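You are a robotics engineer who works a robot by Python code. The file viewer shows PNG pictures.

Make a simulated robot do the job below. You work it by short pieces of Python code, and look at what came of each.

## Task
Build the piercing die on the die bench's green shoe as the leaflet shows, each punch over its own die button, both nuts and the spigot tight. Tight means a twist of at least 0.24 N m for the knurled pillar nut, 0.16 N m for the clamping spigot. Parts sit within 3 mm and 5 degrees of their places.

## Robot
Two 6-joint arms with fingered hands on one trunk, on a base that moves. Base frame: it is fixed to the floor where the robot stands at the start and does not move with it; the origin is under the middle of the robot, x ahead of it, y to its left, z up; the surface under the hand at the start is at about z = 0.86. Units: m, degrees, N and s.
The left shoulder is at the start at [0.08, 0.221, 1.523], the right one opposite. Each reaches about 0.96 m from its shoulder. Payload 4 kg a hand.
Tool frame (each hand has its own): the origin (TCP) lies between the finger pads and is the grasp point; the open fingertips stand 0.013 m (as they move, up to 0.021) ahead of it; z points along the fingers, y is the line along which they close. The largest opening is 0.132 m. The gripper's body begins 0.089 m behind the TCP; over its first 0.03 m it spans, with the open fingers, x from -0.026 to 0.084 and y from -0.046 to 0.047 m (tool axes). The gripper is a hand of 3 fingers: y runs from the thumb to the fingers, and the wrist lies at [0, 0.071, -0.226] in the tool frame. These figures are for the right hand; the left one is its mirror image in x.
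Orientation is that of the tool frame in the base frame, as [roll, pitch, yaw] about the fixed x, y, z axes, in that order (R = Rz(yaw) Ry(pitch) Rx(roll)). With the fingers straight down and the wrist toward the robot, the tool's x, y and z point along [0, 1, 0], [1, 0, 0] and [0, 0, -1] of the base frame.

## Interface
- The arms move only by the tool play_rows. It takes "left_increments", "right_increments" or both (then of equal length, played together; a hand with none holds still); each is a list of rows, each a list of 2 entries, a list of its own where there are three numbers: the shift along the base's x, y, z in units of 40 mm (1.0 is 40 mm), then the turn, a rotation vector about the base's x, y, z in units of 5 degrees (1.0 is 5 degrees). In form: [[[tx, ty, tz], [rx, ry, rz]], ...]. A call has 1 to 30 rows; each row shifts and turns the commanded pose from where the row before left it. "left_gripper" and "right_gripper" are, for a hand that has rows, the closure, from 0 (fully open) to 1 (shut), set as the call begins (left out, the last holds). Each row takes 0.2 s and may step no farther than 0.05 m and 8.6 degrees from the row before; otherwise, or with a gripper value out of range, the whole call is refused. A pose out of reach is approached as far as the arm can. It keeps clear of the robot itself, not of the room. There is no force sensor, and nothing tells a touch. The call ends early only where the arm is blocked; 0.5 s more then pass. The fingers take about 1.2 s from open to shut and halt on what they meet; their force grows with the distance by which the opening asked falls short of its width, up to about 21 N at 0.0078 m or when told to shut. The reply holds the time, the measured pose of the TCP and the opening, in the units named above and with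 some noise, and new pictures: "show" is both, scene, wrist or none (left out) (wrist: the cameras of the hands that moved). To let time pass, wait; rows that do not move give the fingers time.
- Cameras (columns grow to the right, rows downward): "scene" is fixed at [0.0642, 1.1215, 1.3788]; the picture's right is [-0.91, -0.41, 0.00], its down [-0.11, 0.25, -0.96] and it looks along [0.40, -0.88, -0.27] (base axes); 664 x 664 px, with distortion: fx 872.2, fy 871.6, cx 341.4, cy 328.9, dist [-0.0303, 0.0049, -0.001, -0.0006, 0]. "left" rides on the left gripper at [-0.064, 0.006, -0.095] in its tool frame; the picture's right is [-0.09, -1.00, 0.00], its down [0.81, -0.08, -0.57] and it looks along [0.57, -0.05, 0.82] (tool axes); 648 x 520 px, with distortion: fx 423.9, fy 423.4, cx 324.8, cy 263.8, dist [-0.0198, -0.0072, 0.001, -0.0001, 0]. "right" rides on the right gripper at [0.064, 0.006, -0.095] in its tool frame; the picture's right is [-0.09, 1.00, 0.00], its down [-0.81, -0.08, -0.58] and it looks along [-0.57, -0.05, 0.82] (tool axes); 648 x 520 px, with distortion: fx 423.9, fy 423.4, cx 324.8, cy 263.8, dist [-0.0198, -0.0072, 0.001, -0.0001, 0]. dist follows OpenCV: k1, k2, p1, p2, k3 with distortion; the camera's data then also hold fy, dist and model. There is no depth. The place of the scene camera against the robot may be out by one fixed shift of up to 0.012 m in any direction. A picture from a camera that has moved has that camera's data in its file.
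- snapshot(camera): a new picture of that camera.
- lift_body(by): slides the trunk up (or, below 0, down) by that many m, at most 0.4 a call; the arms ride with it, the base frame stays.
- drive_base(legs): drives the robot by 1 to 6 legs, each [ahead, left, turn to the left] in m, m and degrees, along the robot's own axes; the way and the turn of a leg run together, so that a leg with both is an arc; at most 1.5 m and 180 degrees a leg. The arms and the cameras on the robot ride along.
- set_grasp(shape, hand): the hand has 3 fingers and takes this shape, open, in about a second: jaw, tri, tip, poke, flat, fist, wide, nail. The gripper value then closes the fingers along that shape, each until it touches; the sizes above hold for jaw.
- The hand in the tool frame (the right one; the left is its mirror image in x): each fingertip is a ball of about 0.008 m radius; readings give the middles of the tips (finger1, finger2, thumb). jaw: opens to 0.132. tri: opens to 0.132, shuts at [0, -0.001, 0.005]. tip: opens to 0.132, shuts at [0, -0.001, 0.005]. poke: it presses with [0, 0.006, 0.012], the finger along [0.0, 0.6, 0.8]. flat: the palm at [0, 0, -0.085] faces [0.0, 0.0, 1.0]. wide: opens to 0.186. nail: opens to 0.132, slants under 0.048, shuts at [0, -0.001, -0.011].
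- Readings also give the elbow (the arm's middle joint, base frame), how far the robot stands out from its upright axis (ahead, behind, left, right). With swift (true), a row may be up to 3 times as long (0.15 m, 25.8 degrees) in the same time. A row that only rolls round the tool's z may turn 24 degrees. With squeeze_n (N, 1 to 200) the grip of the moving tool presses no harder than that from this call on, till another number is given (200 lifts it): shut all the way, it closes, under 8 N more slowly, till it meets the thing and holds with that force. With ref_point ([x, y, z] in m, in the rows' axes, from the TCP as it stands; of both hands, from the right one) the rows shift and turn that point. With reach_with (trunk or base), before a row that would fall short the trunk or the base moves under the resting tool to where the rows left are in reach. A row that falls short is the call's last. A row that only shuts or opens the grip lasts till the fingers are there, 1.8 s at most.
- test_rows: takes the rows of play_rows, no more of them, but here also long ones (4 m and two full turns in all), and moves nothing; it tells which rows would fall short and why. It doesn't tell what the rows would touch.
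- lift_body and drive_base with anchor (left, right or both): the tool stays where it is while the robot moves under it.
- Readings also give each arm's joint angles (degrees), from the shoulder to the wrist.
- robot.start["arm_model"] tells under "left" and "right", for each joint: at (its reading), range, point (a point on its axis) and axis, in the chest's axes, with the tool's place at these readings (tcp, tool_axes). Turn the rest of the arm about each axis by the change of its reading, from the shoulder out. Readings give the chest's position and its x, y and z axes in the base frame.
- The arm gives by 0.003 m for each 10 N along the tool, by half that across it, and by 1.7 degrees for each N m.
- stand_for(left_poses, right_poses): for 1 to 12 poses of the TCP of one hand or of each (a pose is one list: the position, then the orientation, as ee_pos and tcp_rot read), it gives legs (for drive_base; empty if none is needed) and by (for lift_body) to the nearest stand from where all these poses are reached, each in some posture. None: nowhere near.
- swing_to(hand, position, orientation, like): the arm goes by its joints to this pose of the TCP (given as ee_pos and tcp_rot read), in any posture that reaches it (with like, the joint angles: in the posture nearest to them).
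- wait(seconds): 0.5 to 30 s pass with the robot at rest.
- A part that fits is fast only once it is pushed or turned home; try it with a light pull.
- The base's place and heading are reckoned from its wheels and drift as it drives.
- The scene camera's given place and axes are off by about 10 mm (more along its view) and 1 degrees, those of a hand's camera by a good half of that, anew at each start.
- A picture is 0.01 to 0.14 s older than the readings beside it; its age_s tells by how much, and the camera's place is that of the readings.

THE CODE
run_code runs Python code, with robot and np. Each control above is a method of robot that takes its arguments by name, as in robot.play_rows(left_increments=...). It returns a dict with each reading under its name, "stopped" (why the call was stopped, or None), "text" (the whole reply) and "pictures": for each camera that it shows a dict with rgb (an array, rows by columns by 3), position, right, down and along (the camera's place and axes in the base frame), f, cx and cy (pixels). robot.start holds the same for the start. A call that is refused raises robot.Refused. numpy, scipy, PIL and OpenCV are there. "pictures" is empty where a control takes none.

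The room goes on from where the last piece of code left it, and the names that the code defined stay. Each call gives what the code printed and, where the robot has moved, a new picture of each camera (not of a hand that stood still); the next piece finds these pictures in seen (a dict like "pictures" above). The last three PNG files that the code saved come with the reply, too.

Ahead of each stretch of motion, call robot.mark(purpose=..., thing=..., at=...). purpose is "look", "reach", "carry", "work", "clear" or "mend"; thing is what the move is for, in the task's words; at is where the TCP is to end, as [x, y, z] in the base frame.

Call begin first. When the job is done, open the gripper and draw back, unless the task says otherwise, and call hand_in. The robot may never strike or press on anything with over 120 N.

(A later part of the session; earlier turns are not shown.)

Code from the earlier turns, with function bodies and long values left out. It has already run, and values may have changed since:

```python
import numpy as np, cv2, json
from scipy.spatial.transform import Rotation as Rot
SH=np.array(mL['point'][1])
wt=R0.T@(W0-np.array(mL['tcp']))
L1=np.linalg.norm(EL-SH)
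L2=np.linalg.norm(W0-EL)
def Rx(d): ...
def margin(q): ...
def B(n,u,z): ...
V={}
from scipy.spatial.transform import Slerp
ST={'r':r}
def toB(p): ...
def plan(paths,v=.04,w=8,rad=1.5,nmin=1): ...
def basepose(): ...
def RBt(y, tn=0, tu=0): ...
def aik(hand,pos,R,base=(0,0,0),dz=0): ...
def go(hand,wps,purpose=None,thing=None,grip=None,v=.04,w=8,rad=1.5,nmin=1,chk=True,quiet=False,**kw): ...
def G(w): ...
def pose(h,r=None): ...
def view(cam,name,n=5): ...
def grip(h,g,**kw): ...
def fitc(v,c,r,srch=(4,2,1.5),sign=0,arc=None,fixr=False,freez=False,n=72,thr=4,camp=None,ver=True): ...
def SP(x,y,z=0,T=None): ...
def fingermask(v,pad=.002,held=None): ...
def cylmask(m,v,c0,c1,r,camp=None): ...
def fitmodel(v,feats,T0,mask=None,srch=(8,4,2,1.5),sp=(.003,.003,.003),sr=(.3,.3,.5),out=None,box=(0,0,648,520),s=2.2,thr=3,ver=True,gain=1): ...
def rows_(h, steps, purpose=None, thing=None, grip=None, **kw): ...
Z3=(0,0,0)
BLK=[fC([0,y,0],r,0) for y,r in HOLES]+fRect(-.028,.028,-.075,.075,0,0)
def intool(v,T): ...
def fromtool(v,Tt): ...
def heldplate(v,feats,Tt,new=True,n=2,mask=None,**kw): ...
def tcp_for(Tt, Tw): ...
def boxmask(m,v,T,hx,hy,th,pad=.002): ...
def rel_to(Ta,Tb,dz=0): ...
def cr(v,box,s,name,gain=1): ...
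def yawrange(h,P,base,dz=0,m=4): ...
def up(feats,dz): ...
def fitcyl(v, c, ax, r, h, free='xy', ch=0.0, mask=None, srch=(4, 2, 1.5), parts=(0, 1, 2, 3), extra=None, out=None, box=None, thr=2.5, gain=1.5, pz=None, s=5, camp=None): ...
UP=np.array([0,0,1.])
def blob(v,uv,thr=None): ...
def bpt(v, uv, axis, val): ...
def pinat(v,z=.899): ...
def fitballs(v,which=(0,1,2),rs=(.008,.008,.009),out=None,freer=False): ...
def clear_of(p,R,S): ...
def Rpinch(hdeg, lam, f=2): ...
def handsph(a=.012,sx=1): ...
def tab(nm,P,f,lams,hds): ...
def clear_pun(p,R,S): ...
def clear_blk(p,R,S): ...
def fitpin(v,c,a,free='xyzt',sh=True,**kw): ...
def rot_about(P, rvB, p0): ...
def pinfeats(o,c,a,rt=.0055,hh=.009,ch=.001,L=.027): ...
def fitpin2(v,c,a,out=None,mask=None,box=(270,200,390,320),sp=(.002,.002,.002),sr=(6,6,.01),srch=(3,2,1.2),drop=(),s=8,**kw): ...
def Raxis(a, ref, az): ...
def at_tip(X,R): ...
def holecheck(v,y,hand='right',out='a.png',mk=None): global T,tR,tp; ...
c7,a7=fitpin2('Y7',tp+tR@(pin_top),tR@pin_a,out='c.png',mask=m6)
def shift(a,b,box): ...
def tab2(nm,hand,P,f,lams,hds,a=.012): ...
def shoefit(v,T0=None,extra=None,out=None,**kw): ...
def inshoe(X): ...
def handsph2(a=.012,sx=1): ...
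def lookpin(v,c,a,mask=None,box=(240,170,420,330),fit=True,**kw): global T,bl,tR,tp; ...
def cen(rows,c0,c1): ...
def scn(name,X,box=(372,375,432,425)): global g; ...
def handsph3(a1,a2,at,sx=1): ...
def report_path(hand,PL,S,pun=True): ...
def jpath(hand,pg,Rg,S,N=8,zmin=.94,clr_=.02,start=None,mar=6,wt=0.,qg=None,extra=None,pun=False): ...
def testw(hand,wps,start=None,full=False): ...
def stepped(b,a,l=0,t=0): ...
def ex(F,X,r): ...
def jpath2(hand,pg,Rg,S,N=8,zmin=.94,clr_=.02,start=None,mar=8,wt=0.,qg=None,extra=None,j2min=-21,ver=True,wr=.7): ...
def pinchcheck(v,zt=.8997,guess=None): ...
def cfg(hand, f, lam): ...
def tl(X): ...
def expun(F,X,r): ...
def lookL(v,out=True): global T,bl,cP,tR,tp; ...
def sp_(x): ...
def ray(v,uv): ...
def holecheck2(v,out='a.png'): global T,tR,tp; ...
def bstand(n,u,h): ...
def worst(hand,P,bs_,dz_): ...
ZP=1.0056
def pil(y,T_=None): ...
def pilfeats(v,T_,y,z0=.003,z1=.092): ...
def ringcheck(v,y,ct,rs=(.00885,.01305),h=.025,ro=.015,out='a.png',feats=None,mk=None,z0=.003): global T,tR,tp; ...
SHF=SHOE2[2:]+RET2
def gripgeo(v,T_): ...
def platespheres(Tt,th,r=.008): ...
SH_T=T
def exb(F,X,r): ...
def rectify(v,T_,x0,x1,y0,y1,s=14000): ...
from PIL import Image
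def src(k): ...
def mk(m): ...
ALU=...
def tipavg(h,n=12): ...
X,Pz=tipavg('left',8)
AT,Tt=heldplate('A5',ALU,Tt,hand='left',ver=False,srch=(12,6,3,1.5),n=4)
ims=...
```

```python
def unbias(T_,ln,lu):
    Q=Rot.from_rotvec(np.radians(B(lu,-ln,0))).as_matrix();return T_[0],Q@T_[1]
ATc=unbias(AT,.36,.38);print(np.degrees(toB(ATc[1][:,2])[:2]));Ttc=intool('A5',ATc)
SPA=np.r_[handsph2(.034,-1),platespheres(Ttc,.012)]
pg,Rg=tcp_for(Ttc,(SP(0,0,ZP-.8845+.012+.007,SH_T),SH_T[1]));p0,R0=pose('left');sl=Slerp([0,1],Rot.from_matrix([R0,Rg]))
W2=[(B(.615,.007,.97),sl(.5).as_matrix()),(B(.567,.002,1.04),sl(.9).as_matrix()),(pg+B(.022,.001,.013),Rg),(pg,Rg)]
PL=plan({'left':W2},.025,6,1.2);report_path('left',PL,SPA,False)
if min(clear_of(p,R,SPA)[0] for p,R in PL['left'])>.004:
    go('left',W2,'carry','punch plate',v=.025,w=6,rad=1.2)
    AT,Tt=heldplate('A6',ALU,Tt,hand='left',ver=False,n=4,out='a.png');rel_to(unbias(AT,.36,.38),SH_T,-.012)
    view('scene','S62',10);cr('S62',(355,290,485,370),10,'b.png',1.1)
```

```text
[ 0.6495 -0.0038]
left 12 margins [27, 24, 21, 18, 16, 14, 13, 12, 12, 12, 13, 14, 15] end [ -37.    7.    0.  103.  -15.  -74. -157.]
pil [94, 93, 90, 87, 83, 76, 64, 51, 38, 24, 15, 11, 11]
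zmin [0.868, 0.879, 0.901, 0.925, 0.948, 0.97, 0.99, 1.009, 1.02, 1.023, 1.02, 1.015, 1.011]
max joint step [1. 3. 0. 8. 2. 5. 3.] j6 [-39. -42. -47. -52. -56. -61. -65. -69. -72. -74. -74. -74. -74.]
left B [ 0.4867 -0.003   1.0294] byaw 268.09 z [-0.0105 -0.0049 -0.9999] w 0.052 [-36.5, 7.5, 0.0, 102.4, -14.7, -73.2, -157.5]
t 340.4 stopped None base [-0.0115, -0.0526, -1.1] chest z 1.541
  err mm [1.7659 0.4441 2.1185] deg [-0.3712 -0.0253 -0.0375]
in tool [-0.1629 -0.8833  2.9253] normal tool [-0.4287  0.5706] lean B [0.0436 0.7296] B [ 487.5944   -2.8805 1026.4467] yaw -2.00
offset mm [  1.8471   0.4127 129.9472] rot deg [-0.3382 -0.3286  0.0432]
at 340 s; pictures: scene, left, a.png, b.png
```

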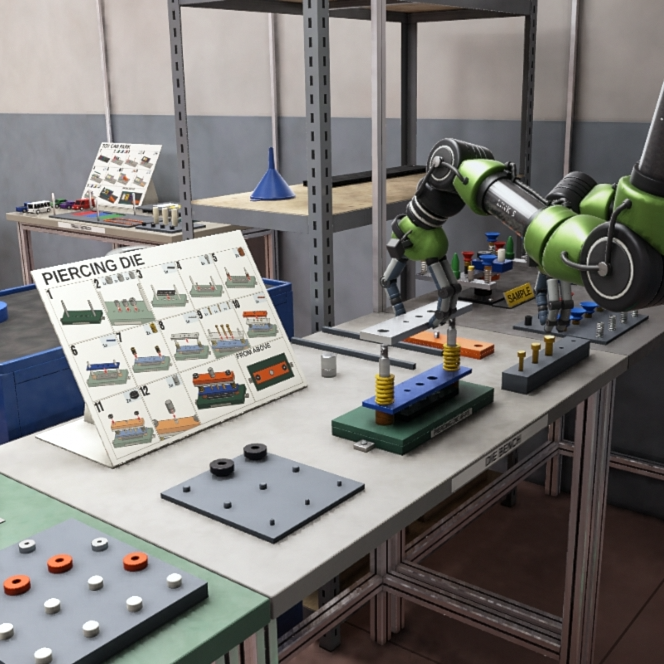

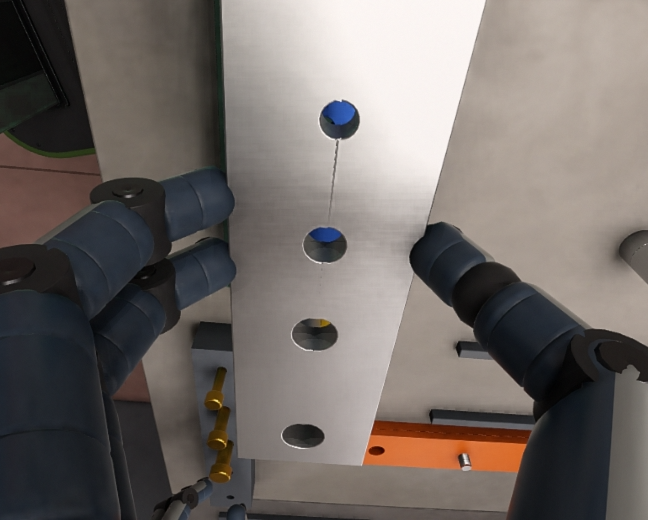

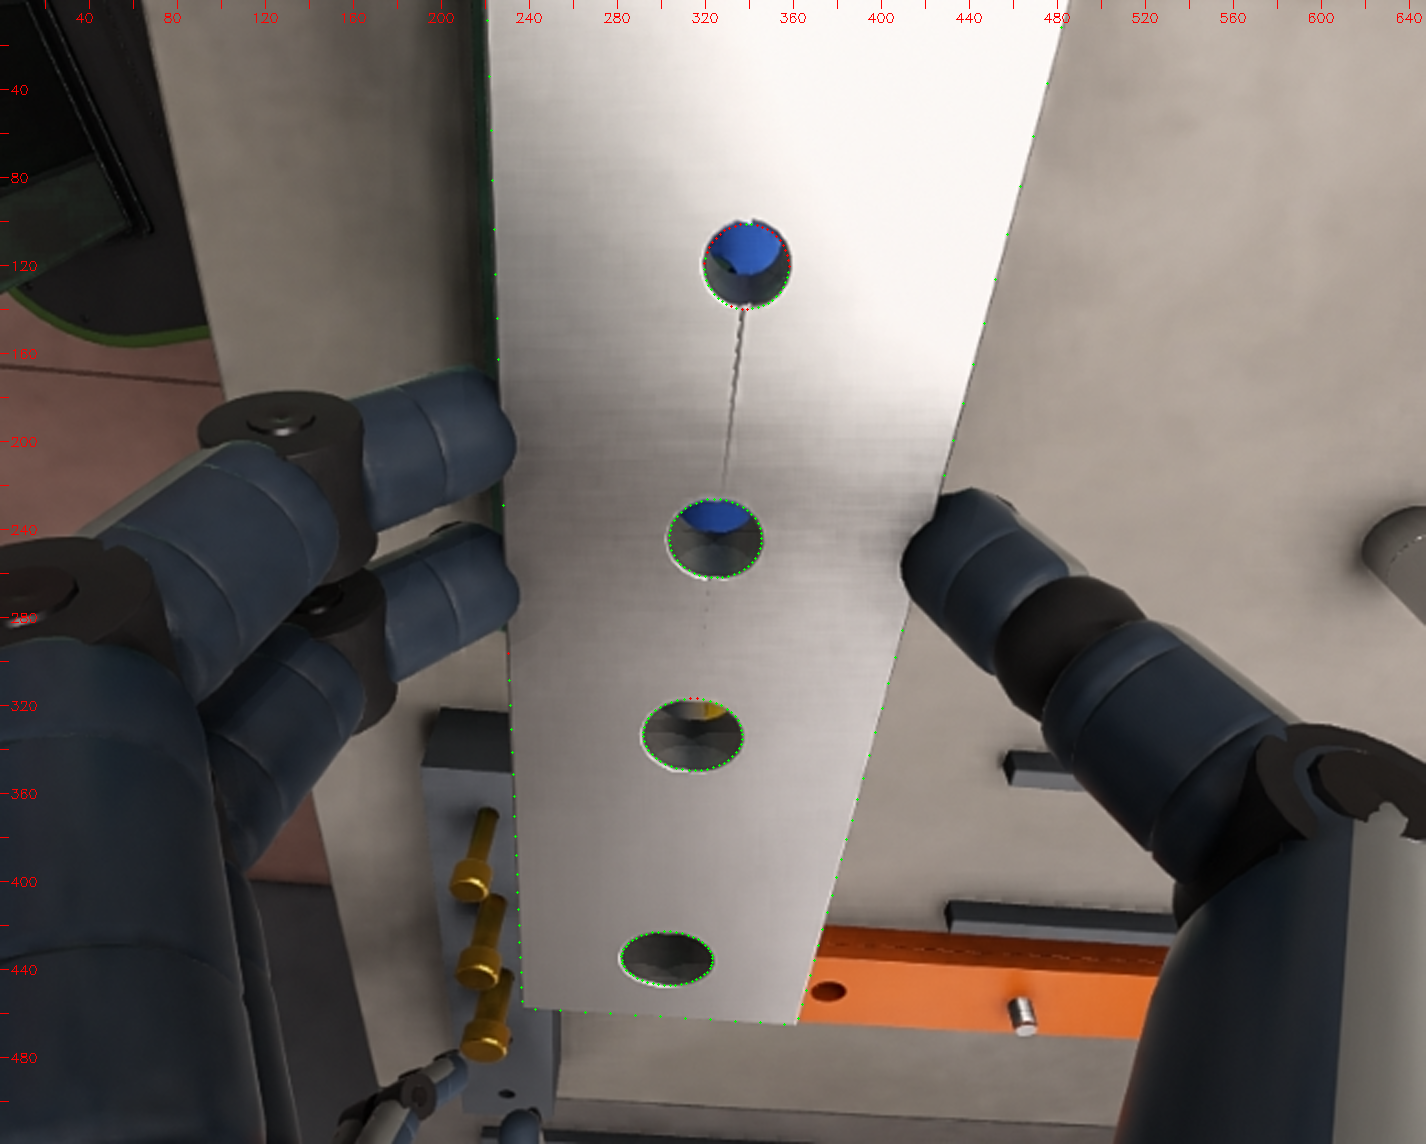

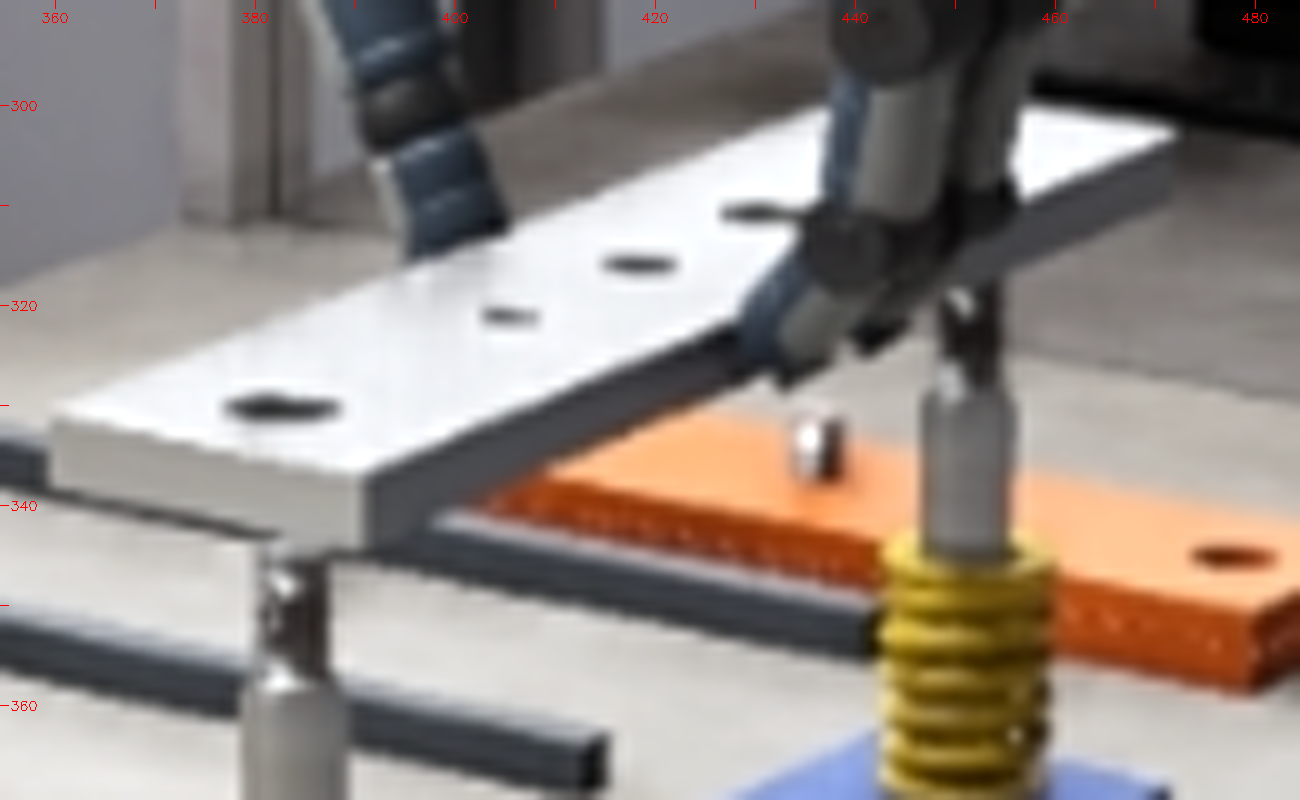

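```python
st=[([-.0014,-.0003,-.002],[.3,.3,0]),([0,0,-.004],Z3)]+[([0,0,-.0045],Z3)]*4+[([0,0,-.002],Z3)]
rows_('left',st,'carry','punch plate')
AT,Tt=heldplate('A7',ALU,Tt,hand='left',ver=False,n=3);rel_to(unbias(AT,.36,.38),SH_T,-.012)
c,r,E=fitc('A7',pil(-.095,SH_T),.0049,srch=(5,2,1.5));print('pillar top in plate frame',AT[1].T@(c-AT[0])*1000)
cr('A7',(260,400,350,490),9,'a.png')
view('scene','S63',6);cr('S63',(355,300,485,380),10,'b.png',1.1)
```

```text
cmd [ -1.4  -0.3 -26. ] moved [ -1.8217  -0.1062 -26.7   ] now [ 485.7622   -3.5688 1003.5   ] w 0.052 t 342.2 None
in tool [-0.257  -0.9024  2.8304] normal tool [-0.414   0.3622] lean B [0.6831 0.3197] B [ 485.5478   -2.6299 1000.2814] yaw -2.03
offset mm [ -0.3441   0.6709 103.7816] rot deg [0.0488 0.3251 0.0205]
A7 B [ 482.0281  -97.7186 1005.6   ] dia 9.92 n 63/72 rms 0.16
pillar top in plate frame [ -0.2069 -95.1839   4.7457]
at 342 s; pictures: scene, left, a.png, b.png
```

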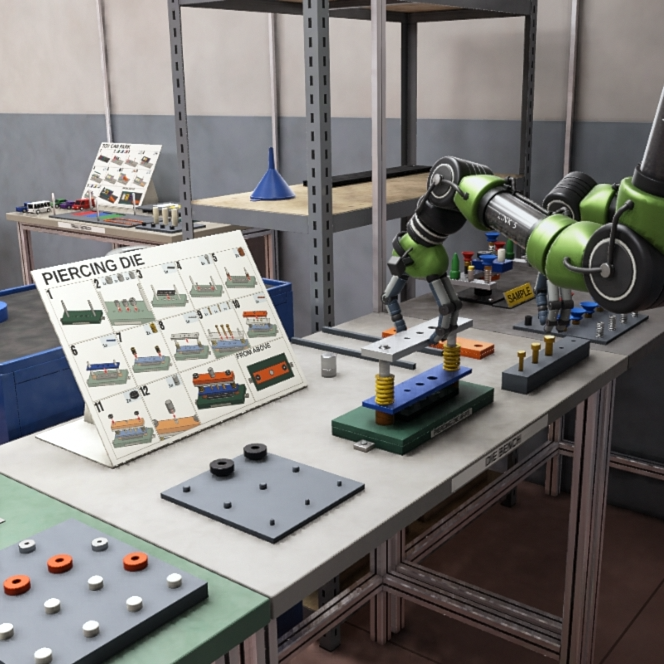

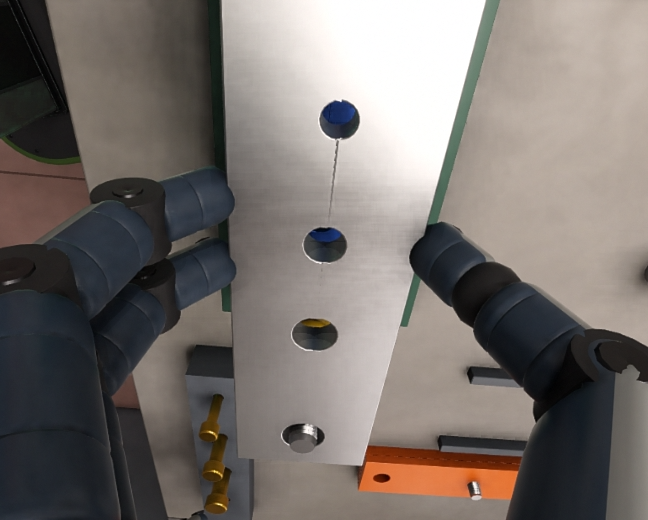

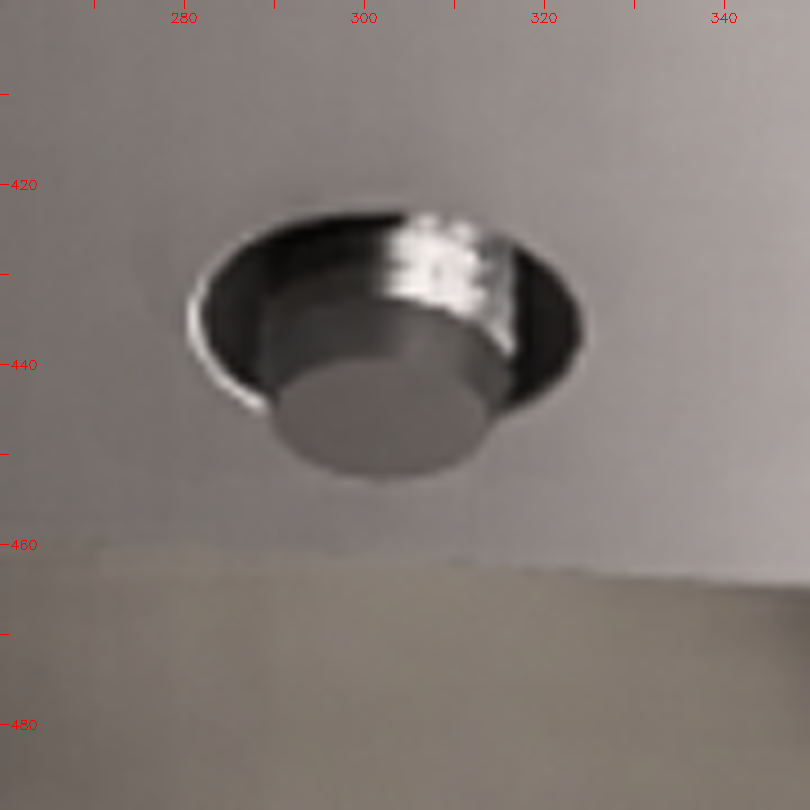

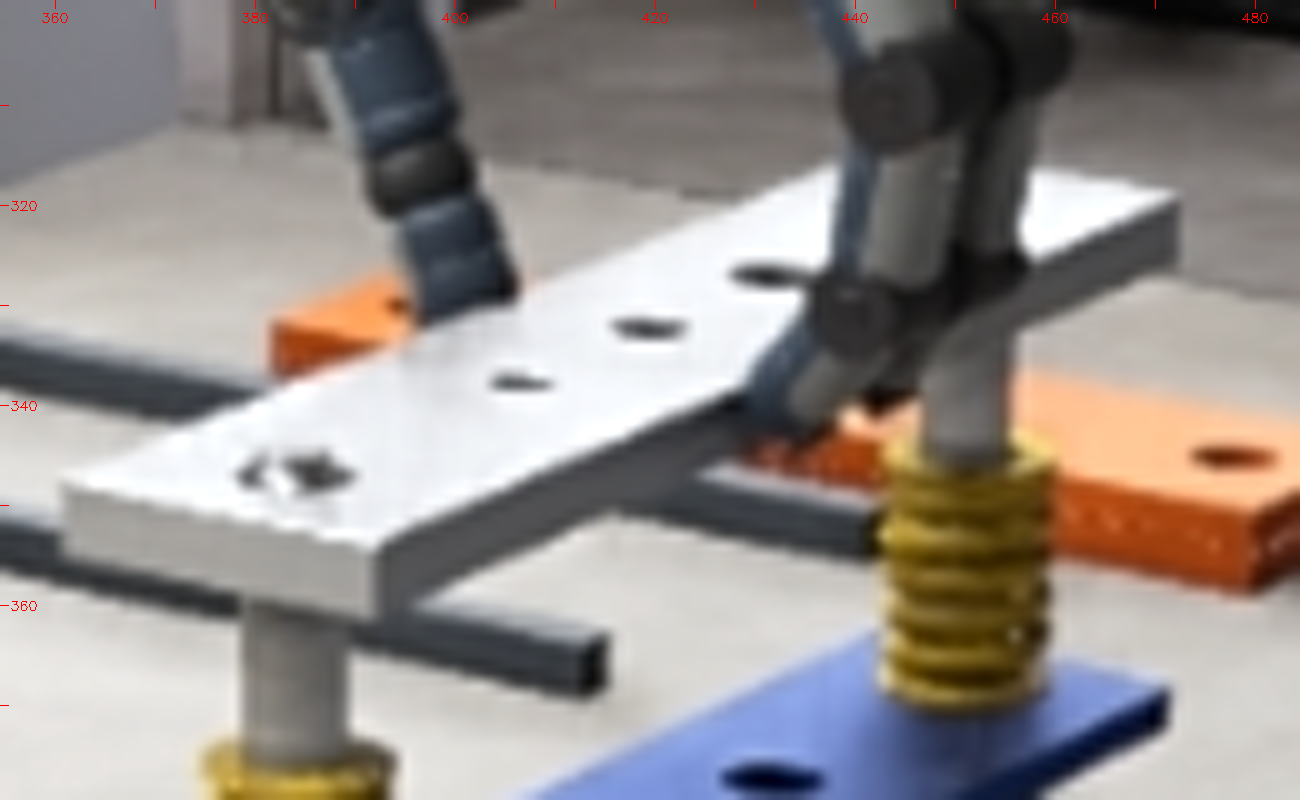

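```python
st=[([.0001,-.0001,-d],Z3) for d in(.002,.003,.004,.006,.007,.006,.0035,.0015)]
rows_('left',st,'carry','punch plate')
AT,Tt=heldplate('A8',ALU,Tt,hand='left',ver=False,n=3);rel_to(unbias(AT,.36,.38),SH_T,-.012)
view('scene','S64',6);cr('S64',(345,310,495,430),8,'b.png',1.1)
```

```text
cmd [  0.8  -0.8 -33. ] moved [  1.3518  -1.4362 -32.3   ] now [487.1139  -5.005  971.2   ] w 0.052 t 344.2 None
in tool [-0.328  -0.8266  2.6756] normal tool [-0.4715  0.5384] lean B [0.5963 0.4029] B [486.5599  -3.7375 969.7559] yaw -2.10
offset mm [ 0.7258 -0.4166 73.256 ] rot deg [-0.0314  0.2353 -0.0488]
at 344 s; pictures: scene, left, b.png
```

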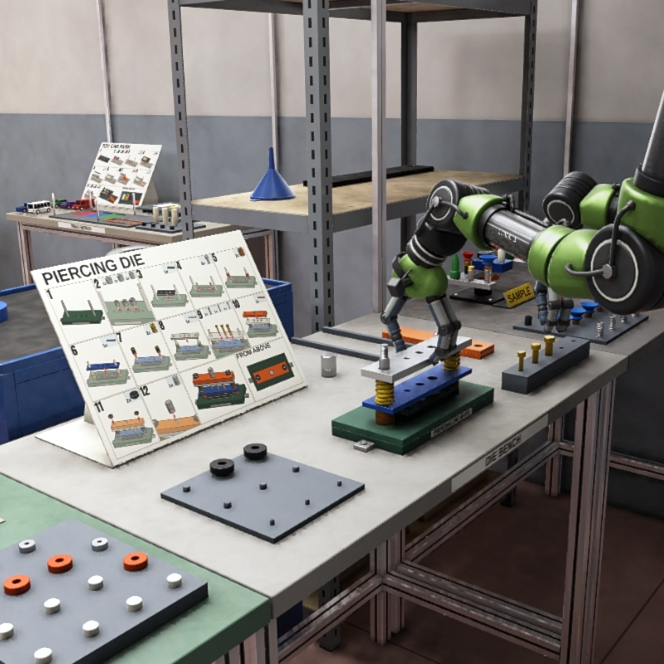

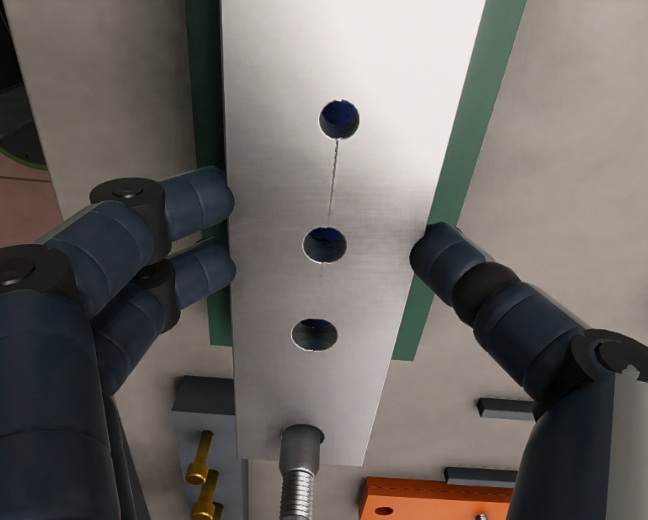

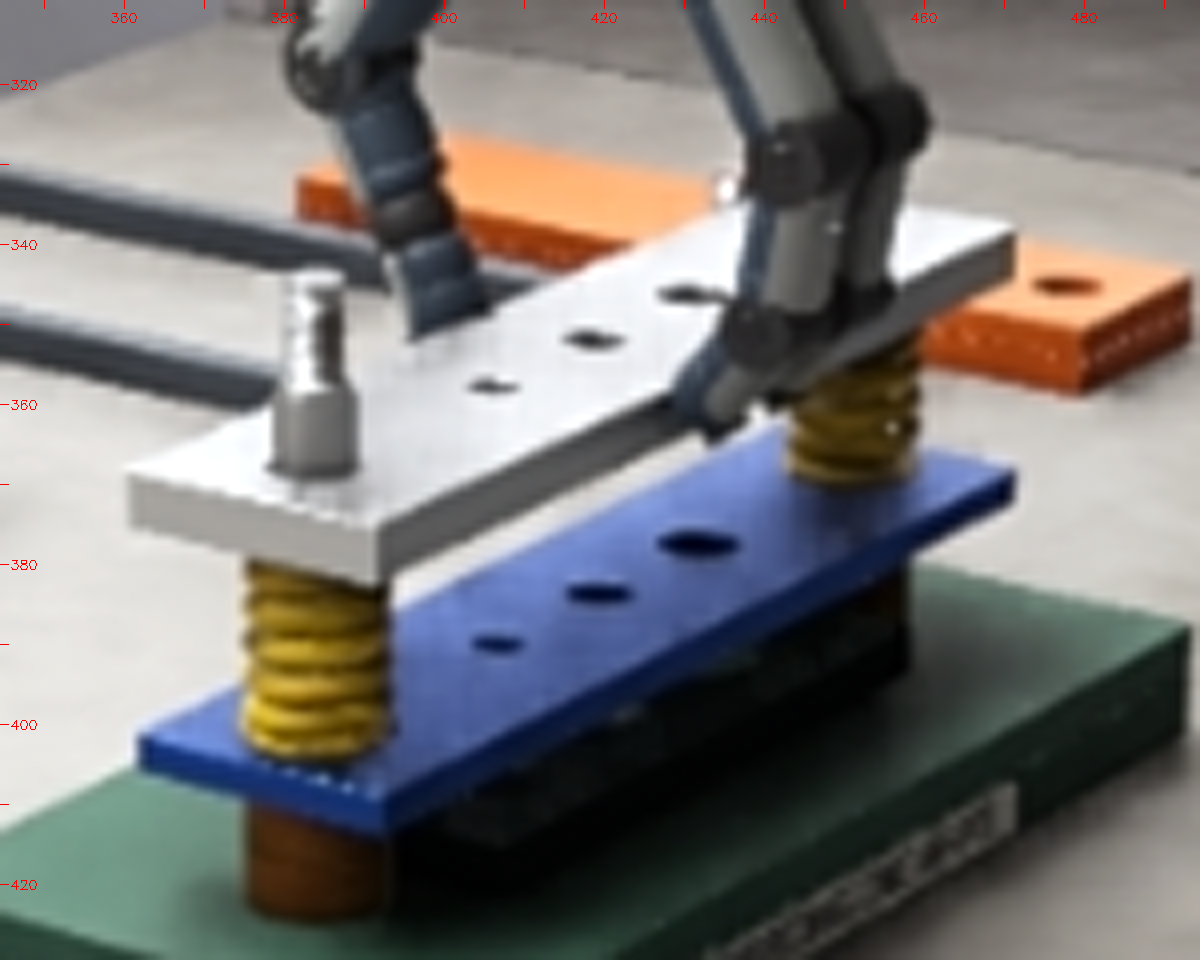

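```python
rows_('left',[((-.0003,.0002,-.003),Z3),(Z3,Z3)],'carry','punch plate')
AT,Tt=heldplate('A9',ALU,Tt,hand='left',ver=False,n=3);rel_to(unbias(AT,.36,.38),SH_T,-.012)
b,dz_=basepose()
NA=B(.595,.267,.88);NB=B(.596,.333,.88)
for P in(NA,NB):
    for z in(0,.03,.1): print(np.round(toB(P),3),z,yawrange('left',P+UP*z,b,dz_))
for back in(.06,.08,.10,.12):
  for dz in(dz_,.05):
    bb=stepped(b,-back*np.cos(np.radians(11.7)),back*np.sin(np.radians(11.7)))
    print('back',back,'dz %.2f'%dz,'Lpil',[yawrange('left',pil(.095,SH_T)+UP*z,bb,dz,2) for z in(.018,-.006)],'Rpil',[yawrange('left',pil(-.095,SH_T)+UP*z,bb,dz,2) for z in(.018,-.006)],'nutA',yawrange('left',NA,bb,dz,2),'nutB',yawrange('left',NB,bb,dz,2))
```

```text
cmd [-0.3  0.2 -3. ] moved [ 0.0222 -0.0975 -0.4   ] now [487.1361  -5.1025 970.8   ] w 0.052 t 344.6 None
in tool [-0.3824 -0.7603  2.3203] normal tool [-0.4204  0.431 ] lean B [0.5905 0.3967] B [486.5631  -3.7881 969.6722] yaw -2.12
offset mm [ 0.732  -0.4657 73.1723] rot deg [-0.0251  0.2297 -0.068 ]
[0.595 0.267 0.88 ] 0 [(-175, -90), (-70, 10)]
[0.595 0.267 0.88 ] 0.03 [(-70, 30), (170, 270)]
[0.595 0.267 0.88 ] 0.1 [(-70, 45), (150, 265)]
[0.596 0.333 0.88 ] 0 [(-155, -85), (-65, 5)]
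[0.596 0.333 0.88 ] 0.03 [(-175, -85), (-65, 25)]
[0.596 0.333 0.88 ] 0.1 [(-65, 65), (145, 275)]
back 0.06 dz 0.02 Lpil [[(-90, 5), (160, 250)], [(-90, 10), (150, 250)]] Rpil [[(-110, 0), (125, 230)], [(-110, 10), (110, 230)]] nutA [(-125, -90), (-75, -40)] nutB [(-100, -85), (-70, -50)]
back 0.06 dz 0.05 Lpil [[(-90, 10), (150, 250)], [(-90, 20), (145, 250)]] Rpil [[(-110, 15), (45, 50), (75, 75), (105, 230)], [(-110, 20), (100, 230)]] nutA None nutB None
back 0.08 dz 0.02 Lpil [[(-90, 5), (155, 250)], [(-90, 15), (150, 250)]] Rpil [[(-105, 10), (115, 230)], [(-110, 20), (105, 230)]] nutA [(-95, -90), (-75, -70)] nutB None
back 0.08 dz 0.05 Lpil [[(-90, 15), (145, 250)], [(-90, 25), (135, 250)]] Rpil [[(-110, 15), (110, 230)], [(-110, 0), (125, 235)]] nutA None nutB None
back 0.1 dz 0.02 Lpil [[(-90, 10), (150, 250)], [(-90, 20), (140, 250)]] Rpil [[(-105, 10), (115, 235)], [(-105, 0), (125, 235)]] nutA None nutB None
back 0.1 dz 0.05 Lpil [[(-90, 20), (140, 250)], [(-90, 40), (120, 250)]] Rpil [[(-105, -5), (130, 235)], [(-105, -15), (140, 235)]] nutA None nutB None
back 0.12 dz 0.02 Lpil [[(-90, 20), (145, 250)], [(-90, 35), (65, 70), (95, 95), (125, 250)]] Rpil [[(-105, -5), (135, 235)], [(-105, -15), (145, 235)]] nutA None nutB None
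back 0.12 dz 0.05 Lpil [[(-90, 60), (105, 250)], [(-90, 40), (125, 250)]] Rpil [[(-105, -20), (145, 235)], [(-105, -30), (155, 235)]] nutA None nutB None
at 345 s; pictures: scene
```

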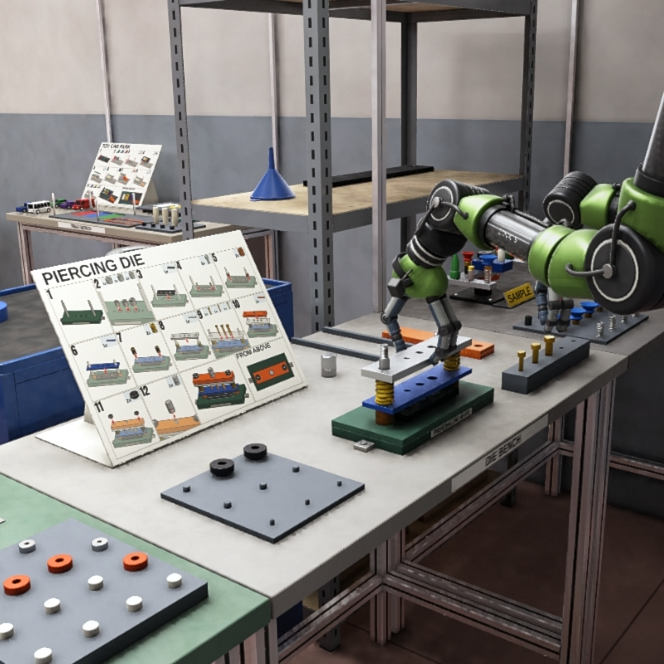

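```python
print('L1+L2',L1+L2,'SH',SH,'a7',a7,'wt',wt)
def RN(y,t): return RBt(y)@Rx(t)
print('wrist offset with tilt',[np.round(toB(RN(270,t)@np.array([0,.071,-.226])),3) for t in(-5,0,5)])
def runlen(h,P,bb,dz,t,m6=2.,mD=.004,step=5):
    ys=np.arange(0,360,step);Q=[aik(h,P,RN(y,t),bb,dz) for y in ys]
    ok=np.array([q is not None and margin(q)>=m6 and q[3]>12 for q in Q])
    best=(0,None,None)
    for i in range(len(ys)):
        if ok[i] and not ok[i-1]:
            n=0
            while ok[(i+n)%len(ys)] and n<len(ys): n+=1
            if n>best[0]: best=(n,int(ys[i]),int(ys[i]+(n-1)*step))
    return (best[0]-1)*step,best[1],best[2]
for y in(.095,-.095):
  for t in(0,-4,-7):
    print('pillar',y,'tilt',t)
    for dz in(-.04,.0,.02,.05):
        print('  dz',dz,[(back,runlen('left',pil(y,SH_T)+UP*(-.005),bstand(-back,-.054,-1.1),dz,t)[0],runlen('left',pil(y,SH_T)+UP*(.015),bstand(-back,-.054,-1.1),dz,t)[0]) for back in(0,.03,.06,.09,.12,.15)])
```

```text
L1+L2 0.720980815204951 SH [0.074  0.2206 0.0005] a7 [0.0227 0.2119 0.977 ] wt [ 0.      0.0707 -0.2256]
wrist offset with tilt [array([-0.051,  0.   ,  0.231]), array([-0.071,  0.   ,  0.226]), array([-0.09 ,  0.   ,  0.219])]
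pillar 0.095 tilt 0
  dz -0.04 [(0, 75, 70), (0.03, 80, 75), (0.06, 85, 80), (0.09, 90, 85), (0.12, 95, 90), (0.15, 105, 100)]
  dz 0.0 [(0, 85, 80), (0.03, 90, 85), (0.06, 95, 90), (0.09, 100, 95), (0.12, 110, 105), (0.15, 120, 130)]
  dz 0.02 [(0, 90, 85), (0.03, 95, 90), (0.06, 100, 95), (0.09, 105, 100), (0.12, 125, 110), (0.15, 110, 120)]
  dz 0.05 [(0, 100, 95), (0.03, 100, 95), (0.06, 105, 100), (0.09, 120, 110), (0.12, 130, 145), (0.15, 100, 105)]
pillar 0.095 tilt -4
  dz -0.04 [(0, 75, 70), (0.03, 80, 75), (0.06, 85, 80), (0.09, 90, 85), (0.12, 95, 90), (0.15, 105, 100)]
  dz 0.0 [(0, 85, 80), (0.03, 90, 85), (0.06, 95, 90), (0.09, 100, 95), (0.12, 110, 100), (0.15, 145, 115)]
  dz 0.02 [(0, 90, 85), (0.03, 95, 90), (0.06, 100, 95), (0.09, 110, 100), (0.12, 120, 110), (0.15, 130, 145)]
  dz 0.05 [(0, 100, 95), (0.03, 105, 100), (0.06, 110, 105), (0.09, 120, 110), (0.12, 340, 130), (0.15, 110, 120)]
pillar 0.095 tilt -7
  dz -0.04 [(0, 75, 70), (0.03, 80, 70), (0.06, 85, 80), (0.09, 90, 85), (0.12, 95, 90), (0.15, 105, 100)]
  dz 0.0 [(0, 85, 80), (0.03, 90, 85), (0.06, 95, 90), (0.09, 100, 95), (0.12, 110, 100), (0.15, 130, 115)]
  dz 0.02 [(0, 90, 85), (0.03, 95, 90), (0.06, 100, 95), (0.09, 110, 100), (0.12, 120, 110), (0.15, 335, 130)]
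  dz 0.05 [(0, 100, 95), (0.03, 105, 100), (0.06, 110, 105), (0.09, 125, 115), (0.12, 160, 130), (0.15, 120, 145)]
pillar -0.095 tilt 0
  dz -0.04 [(0, 85, 80), (0.03, 90, 85), (0.06, 95, 90), (0.09, 100, 95), (0.12, 115, 125), (0.15, 90, 95)]
  dz 0.0 [(0, 90, 85), (0.03, 100, 95), (0.06, 110, 100), (0.09, 125, 110), (0.12, 100, 110), (0.15, 75, 85)]
  dz 0.02 [(0, 100, 90), (0.03, 105, 100), (0.06, 120, 110), (0.09, 120, 125), (0.12, 90, 100), (0.15, 70, 75)]
  dz 0.05 [(0, 110, 105), (0.03, 120, 110), (0.06, 130, 155), (0.09, 105, 115), (0.12, 80, 90), (0.15, 55, 65)]
pillar -0.095 tilt -4
  dz -0.04 [(0, 85, 80), (0.03, 90, 85), (0.06, 95, 90), (0.09, 100, 95), (0.12, 135, 110), (0.15, 95, 105)]
  dz 0.0 [(0, 95, 90), (0.03, 100, 95), (0.06, 110, 100), (0.09, 125, 110), (0.12, 110, 125), (0.15, 80, 90)]
  dz 0.02 [(0, 100, 95), (0.03, 105, 100), (0.06, 120, 110), (0.09, 135, 125), (0.12, 100, 110), (0.15, 70, 80)]
  dz 0.05 [(0, 115, 100), (0.03, 120, 110), (0.06, 340, 125), (0.09, 115, 125), (0.12, 85, 95), (0.15, 55, 65)]
pillar -0.095 tilt -7
  dz -0.04 [(0, 85, 80), (0.03, 90, 85), (0.06, 95, 90), (0.09, 105, 95), (0.12, 125, 110), (0.15, 105, 115)]
  dz 0.0 [(0, 95, 90), (0.03, 100, 95), (0.06, 110, 100), (0.09, 125, 110), (0.12, 125, 150), (0.15, 85, 95)]
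  dz 0.02 [(0, 100, 95), (0.03, 110, 100), (0.06, 120, 110), (0.09, 335, 125), (0.12, 110, 125), (0.15, 70, 85)]
  dz 0.05 [(0, 110, 105), (0.03, 125, 115), (0.06, 150, 125), (0.09, 130, 335), (0.12, 90, 105), (0.15, 50, 65)]
at 345 s; pictures: none, as the robot has not moved
```

```python
p0,R0_=pose('left');robot.mark(purpose='clear',thing='punch plate',at=[float(x) for x in p0+UP*.07])
grip('left',G(.066))
rows_('left',[((0,0,.012),Z3),((0,0,.028),(0,0,1.)),((0,.002,.022),(0,0,3.)),((0,.003,.008),(0,0,3.))])
view('left','A10',5);view('scene','S65',10);cr('S65',(345,310,495,430),8,'b.png',1.1)
m=fingermask('A10');cylmask(m,'A10',SP(0,-.095,.083,SH_T),pil(-.095,SH_T),.0075)
AT=fitmodel('A10',ALU,(SP(0,0,.083,SH_T),SH_T[1]),m,sr=(.3,.3,.5),out='a.png');rel_to(AT,SH_T)
m=fingermask('A10');boxmask(m,'A10',AT,.028,.115,.012)
Tn=fitmodel('A10',SHF[:4],SH_T,m,sp=(.003,.003,.001));rel_to(AT,Tn)
c,r,E=fitc('A10',pil(-.095,SH_T),.0049,srch=(5,2,1.5));print('pillar top in plate frame',AT[1].T@(c-AT[0])*1000)
```

```text
w 0.0652 [[-0.012, 0.0402, 0.0049], [0.0117, 0.0401, 0.0046], [0.0002, -0.0415, 0.004]] None 345.8
cmd [ 0.  5. 70.] moved [ 1.3123  4.6052 70.1   ] now [ 487.1631    0.6463 1038.3   ] w 0.0647 t 347.2 None
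A10 shift mm [2.3421 0.3205 0.5736] rot deg [-0.2602  0.1983  0.0531]
    [('c[ 0. 36.  0.]', 46, 48, -0.27), ('c[0 0 0]', 48, 48, -0.1), ('c[  0. -36.   0.]', 47, 48, -0.01), ('c[  0. -95.   0.]', 18, 20, -0.05), ('l[-28.   0.   0.]', 34, 34, 0.23), ('l[28.  0.  0.]', 37, 37, 0.37), ('l[   0. -115.    0.]', 7, 7, 0.29)]
offset mm [ 2.3421  0.3205 83.5736] rot deg [-0.2602  0.1983  0.0531]
A10 shift mm [2.0399 1.0753 0.0467] rot deg [ 0.074  -0.0118 -0.1592]
    [('l[-60.   0.   0.]', 12, 24, -0.06), ('l[70.  0.  0.]', 41, 41, 0.01), ('l[   5. -135.    0.]', 6, 6, 0.02)]
offset mm [ 0.3213 -0.6461 83.5277] rot deg [-0.3344  0.2097  0.2122]
A10 B [ 483.8635  -97.5801 1005.6   ] dia 9.88 n 63/72 rms 0.12
pillar top in plate frame [ -1.1217 -94.778   37.0929]
at 347 s; pictures: scene, left, b.png, a.png
```

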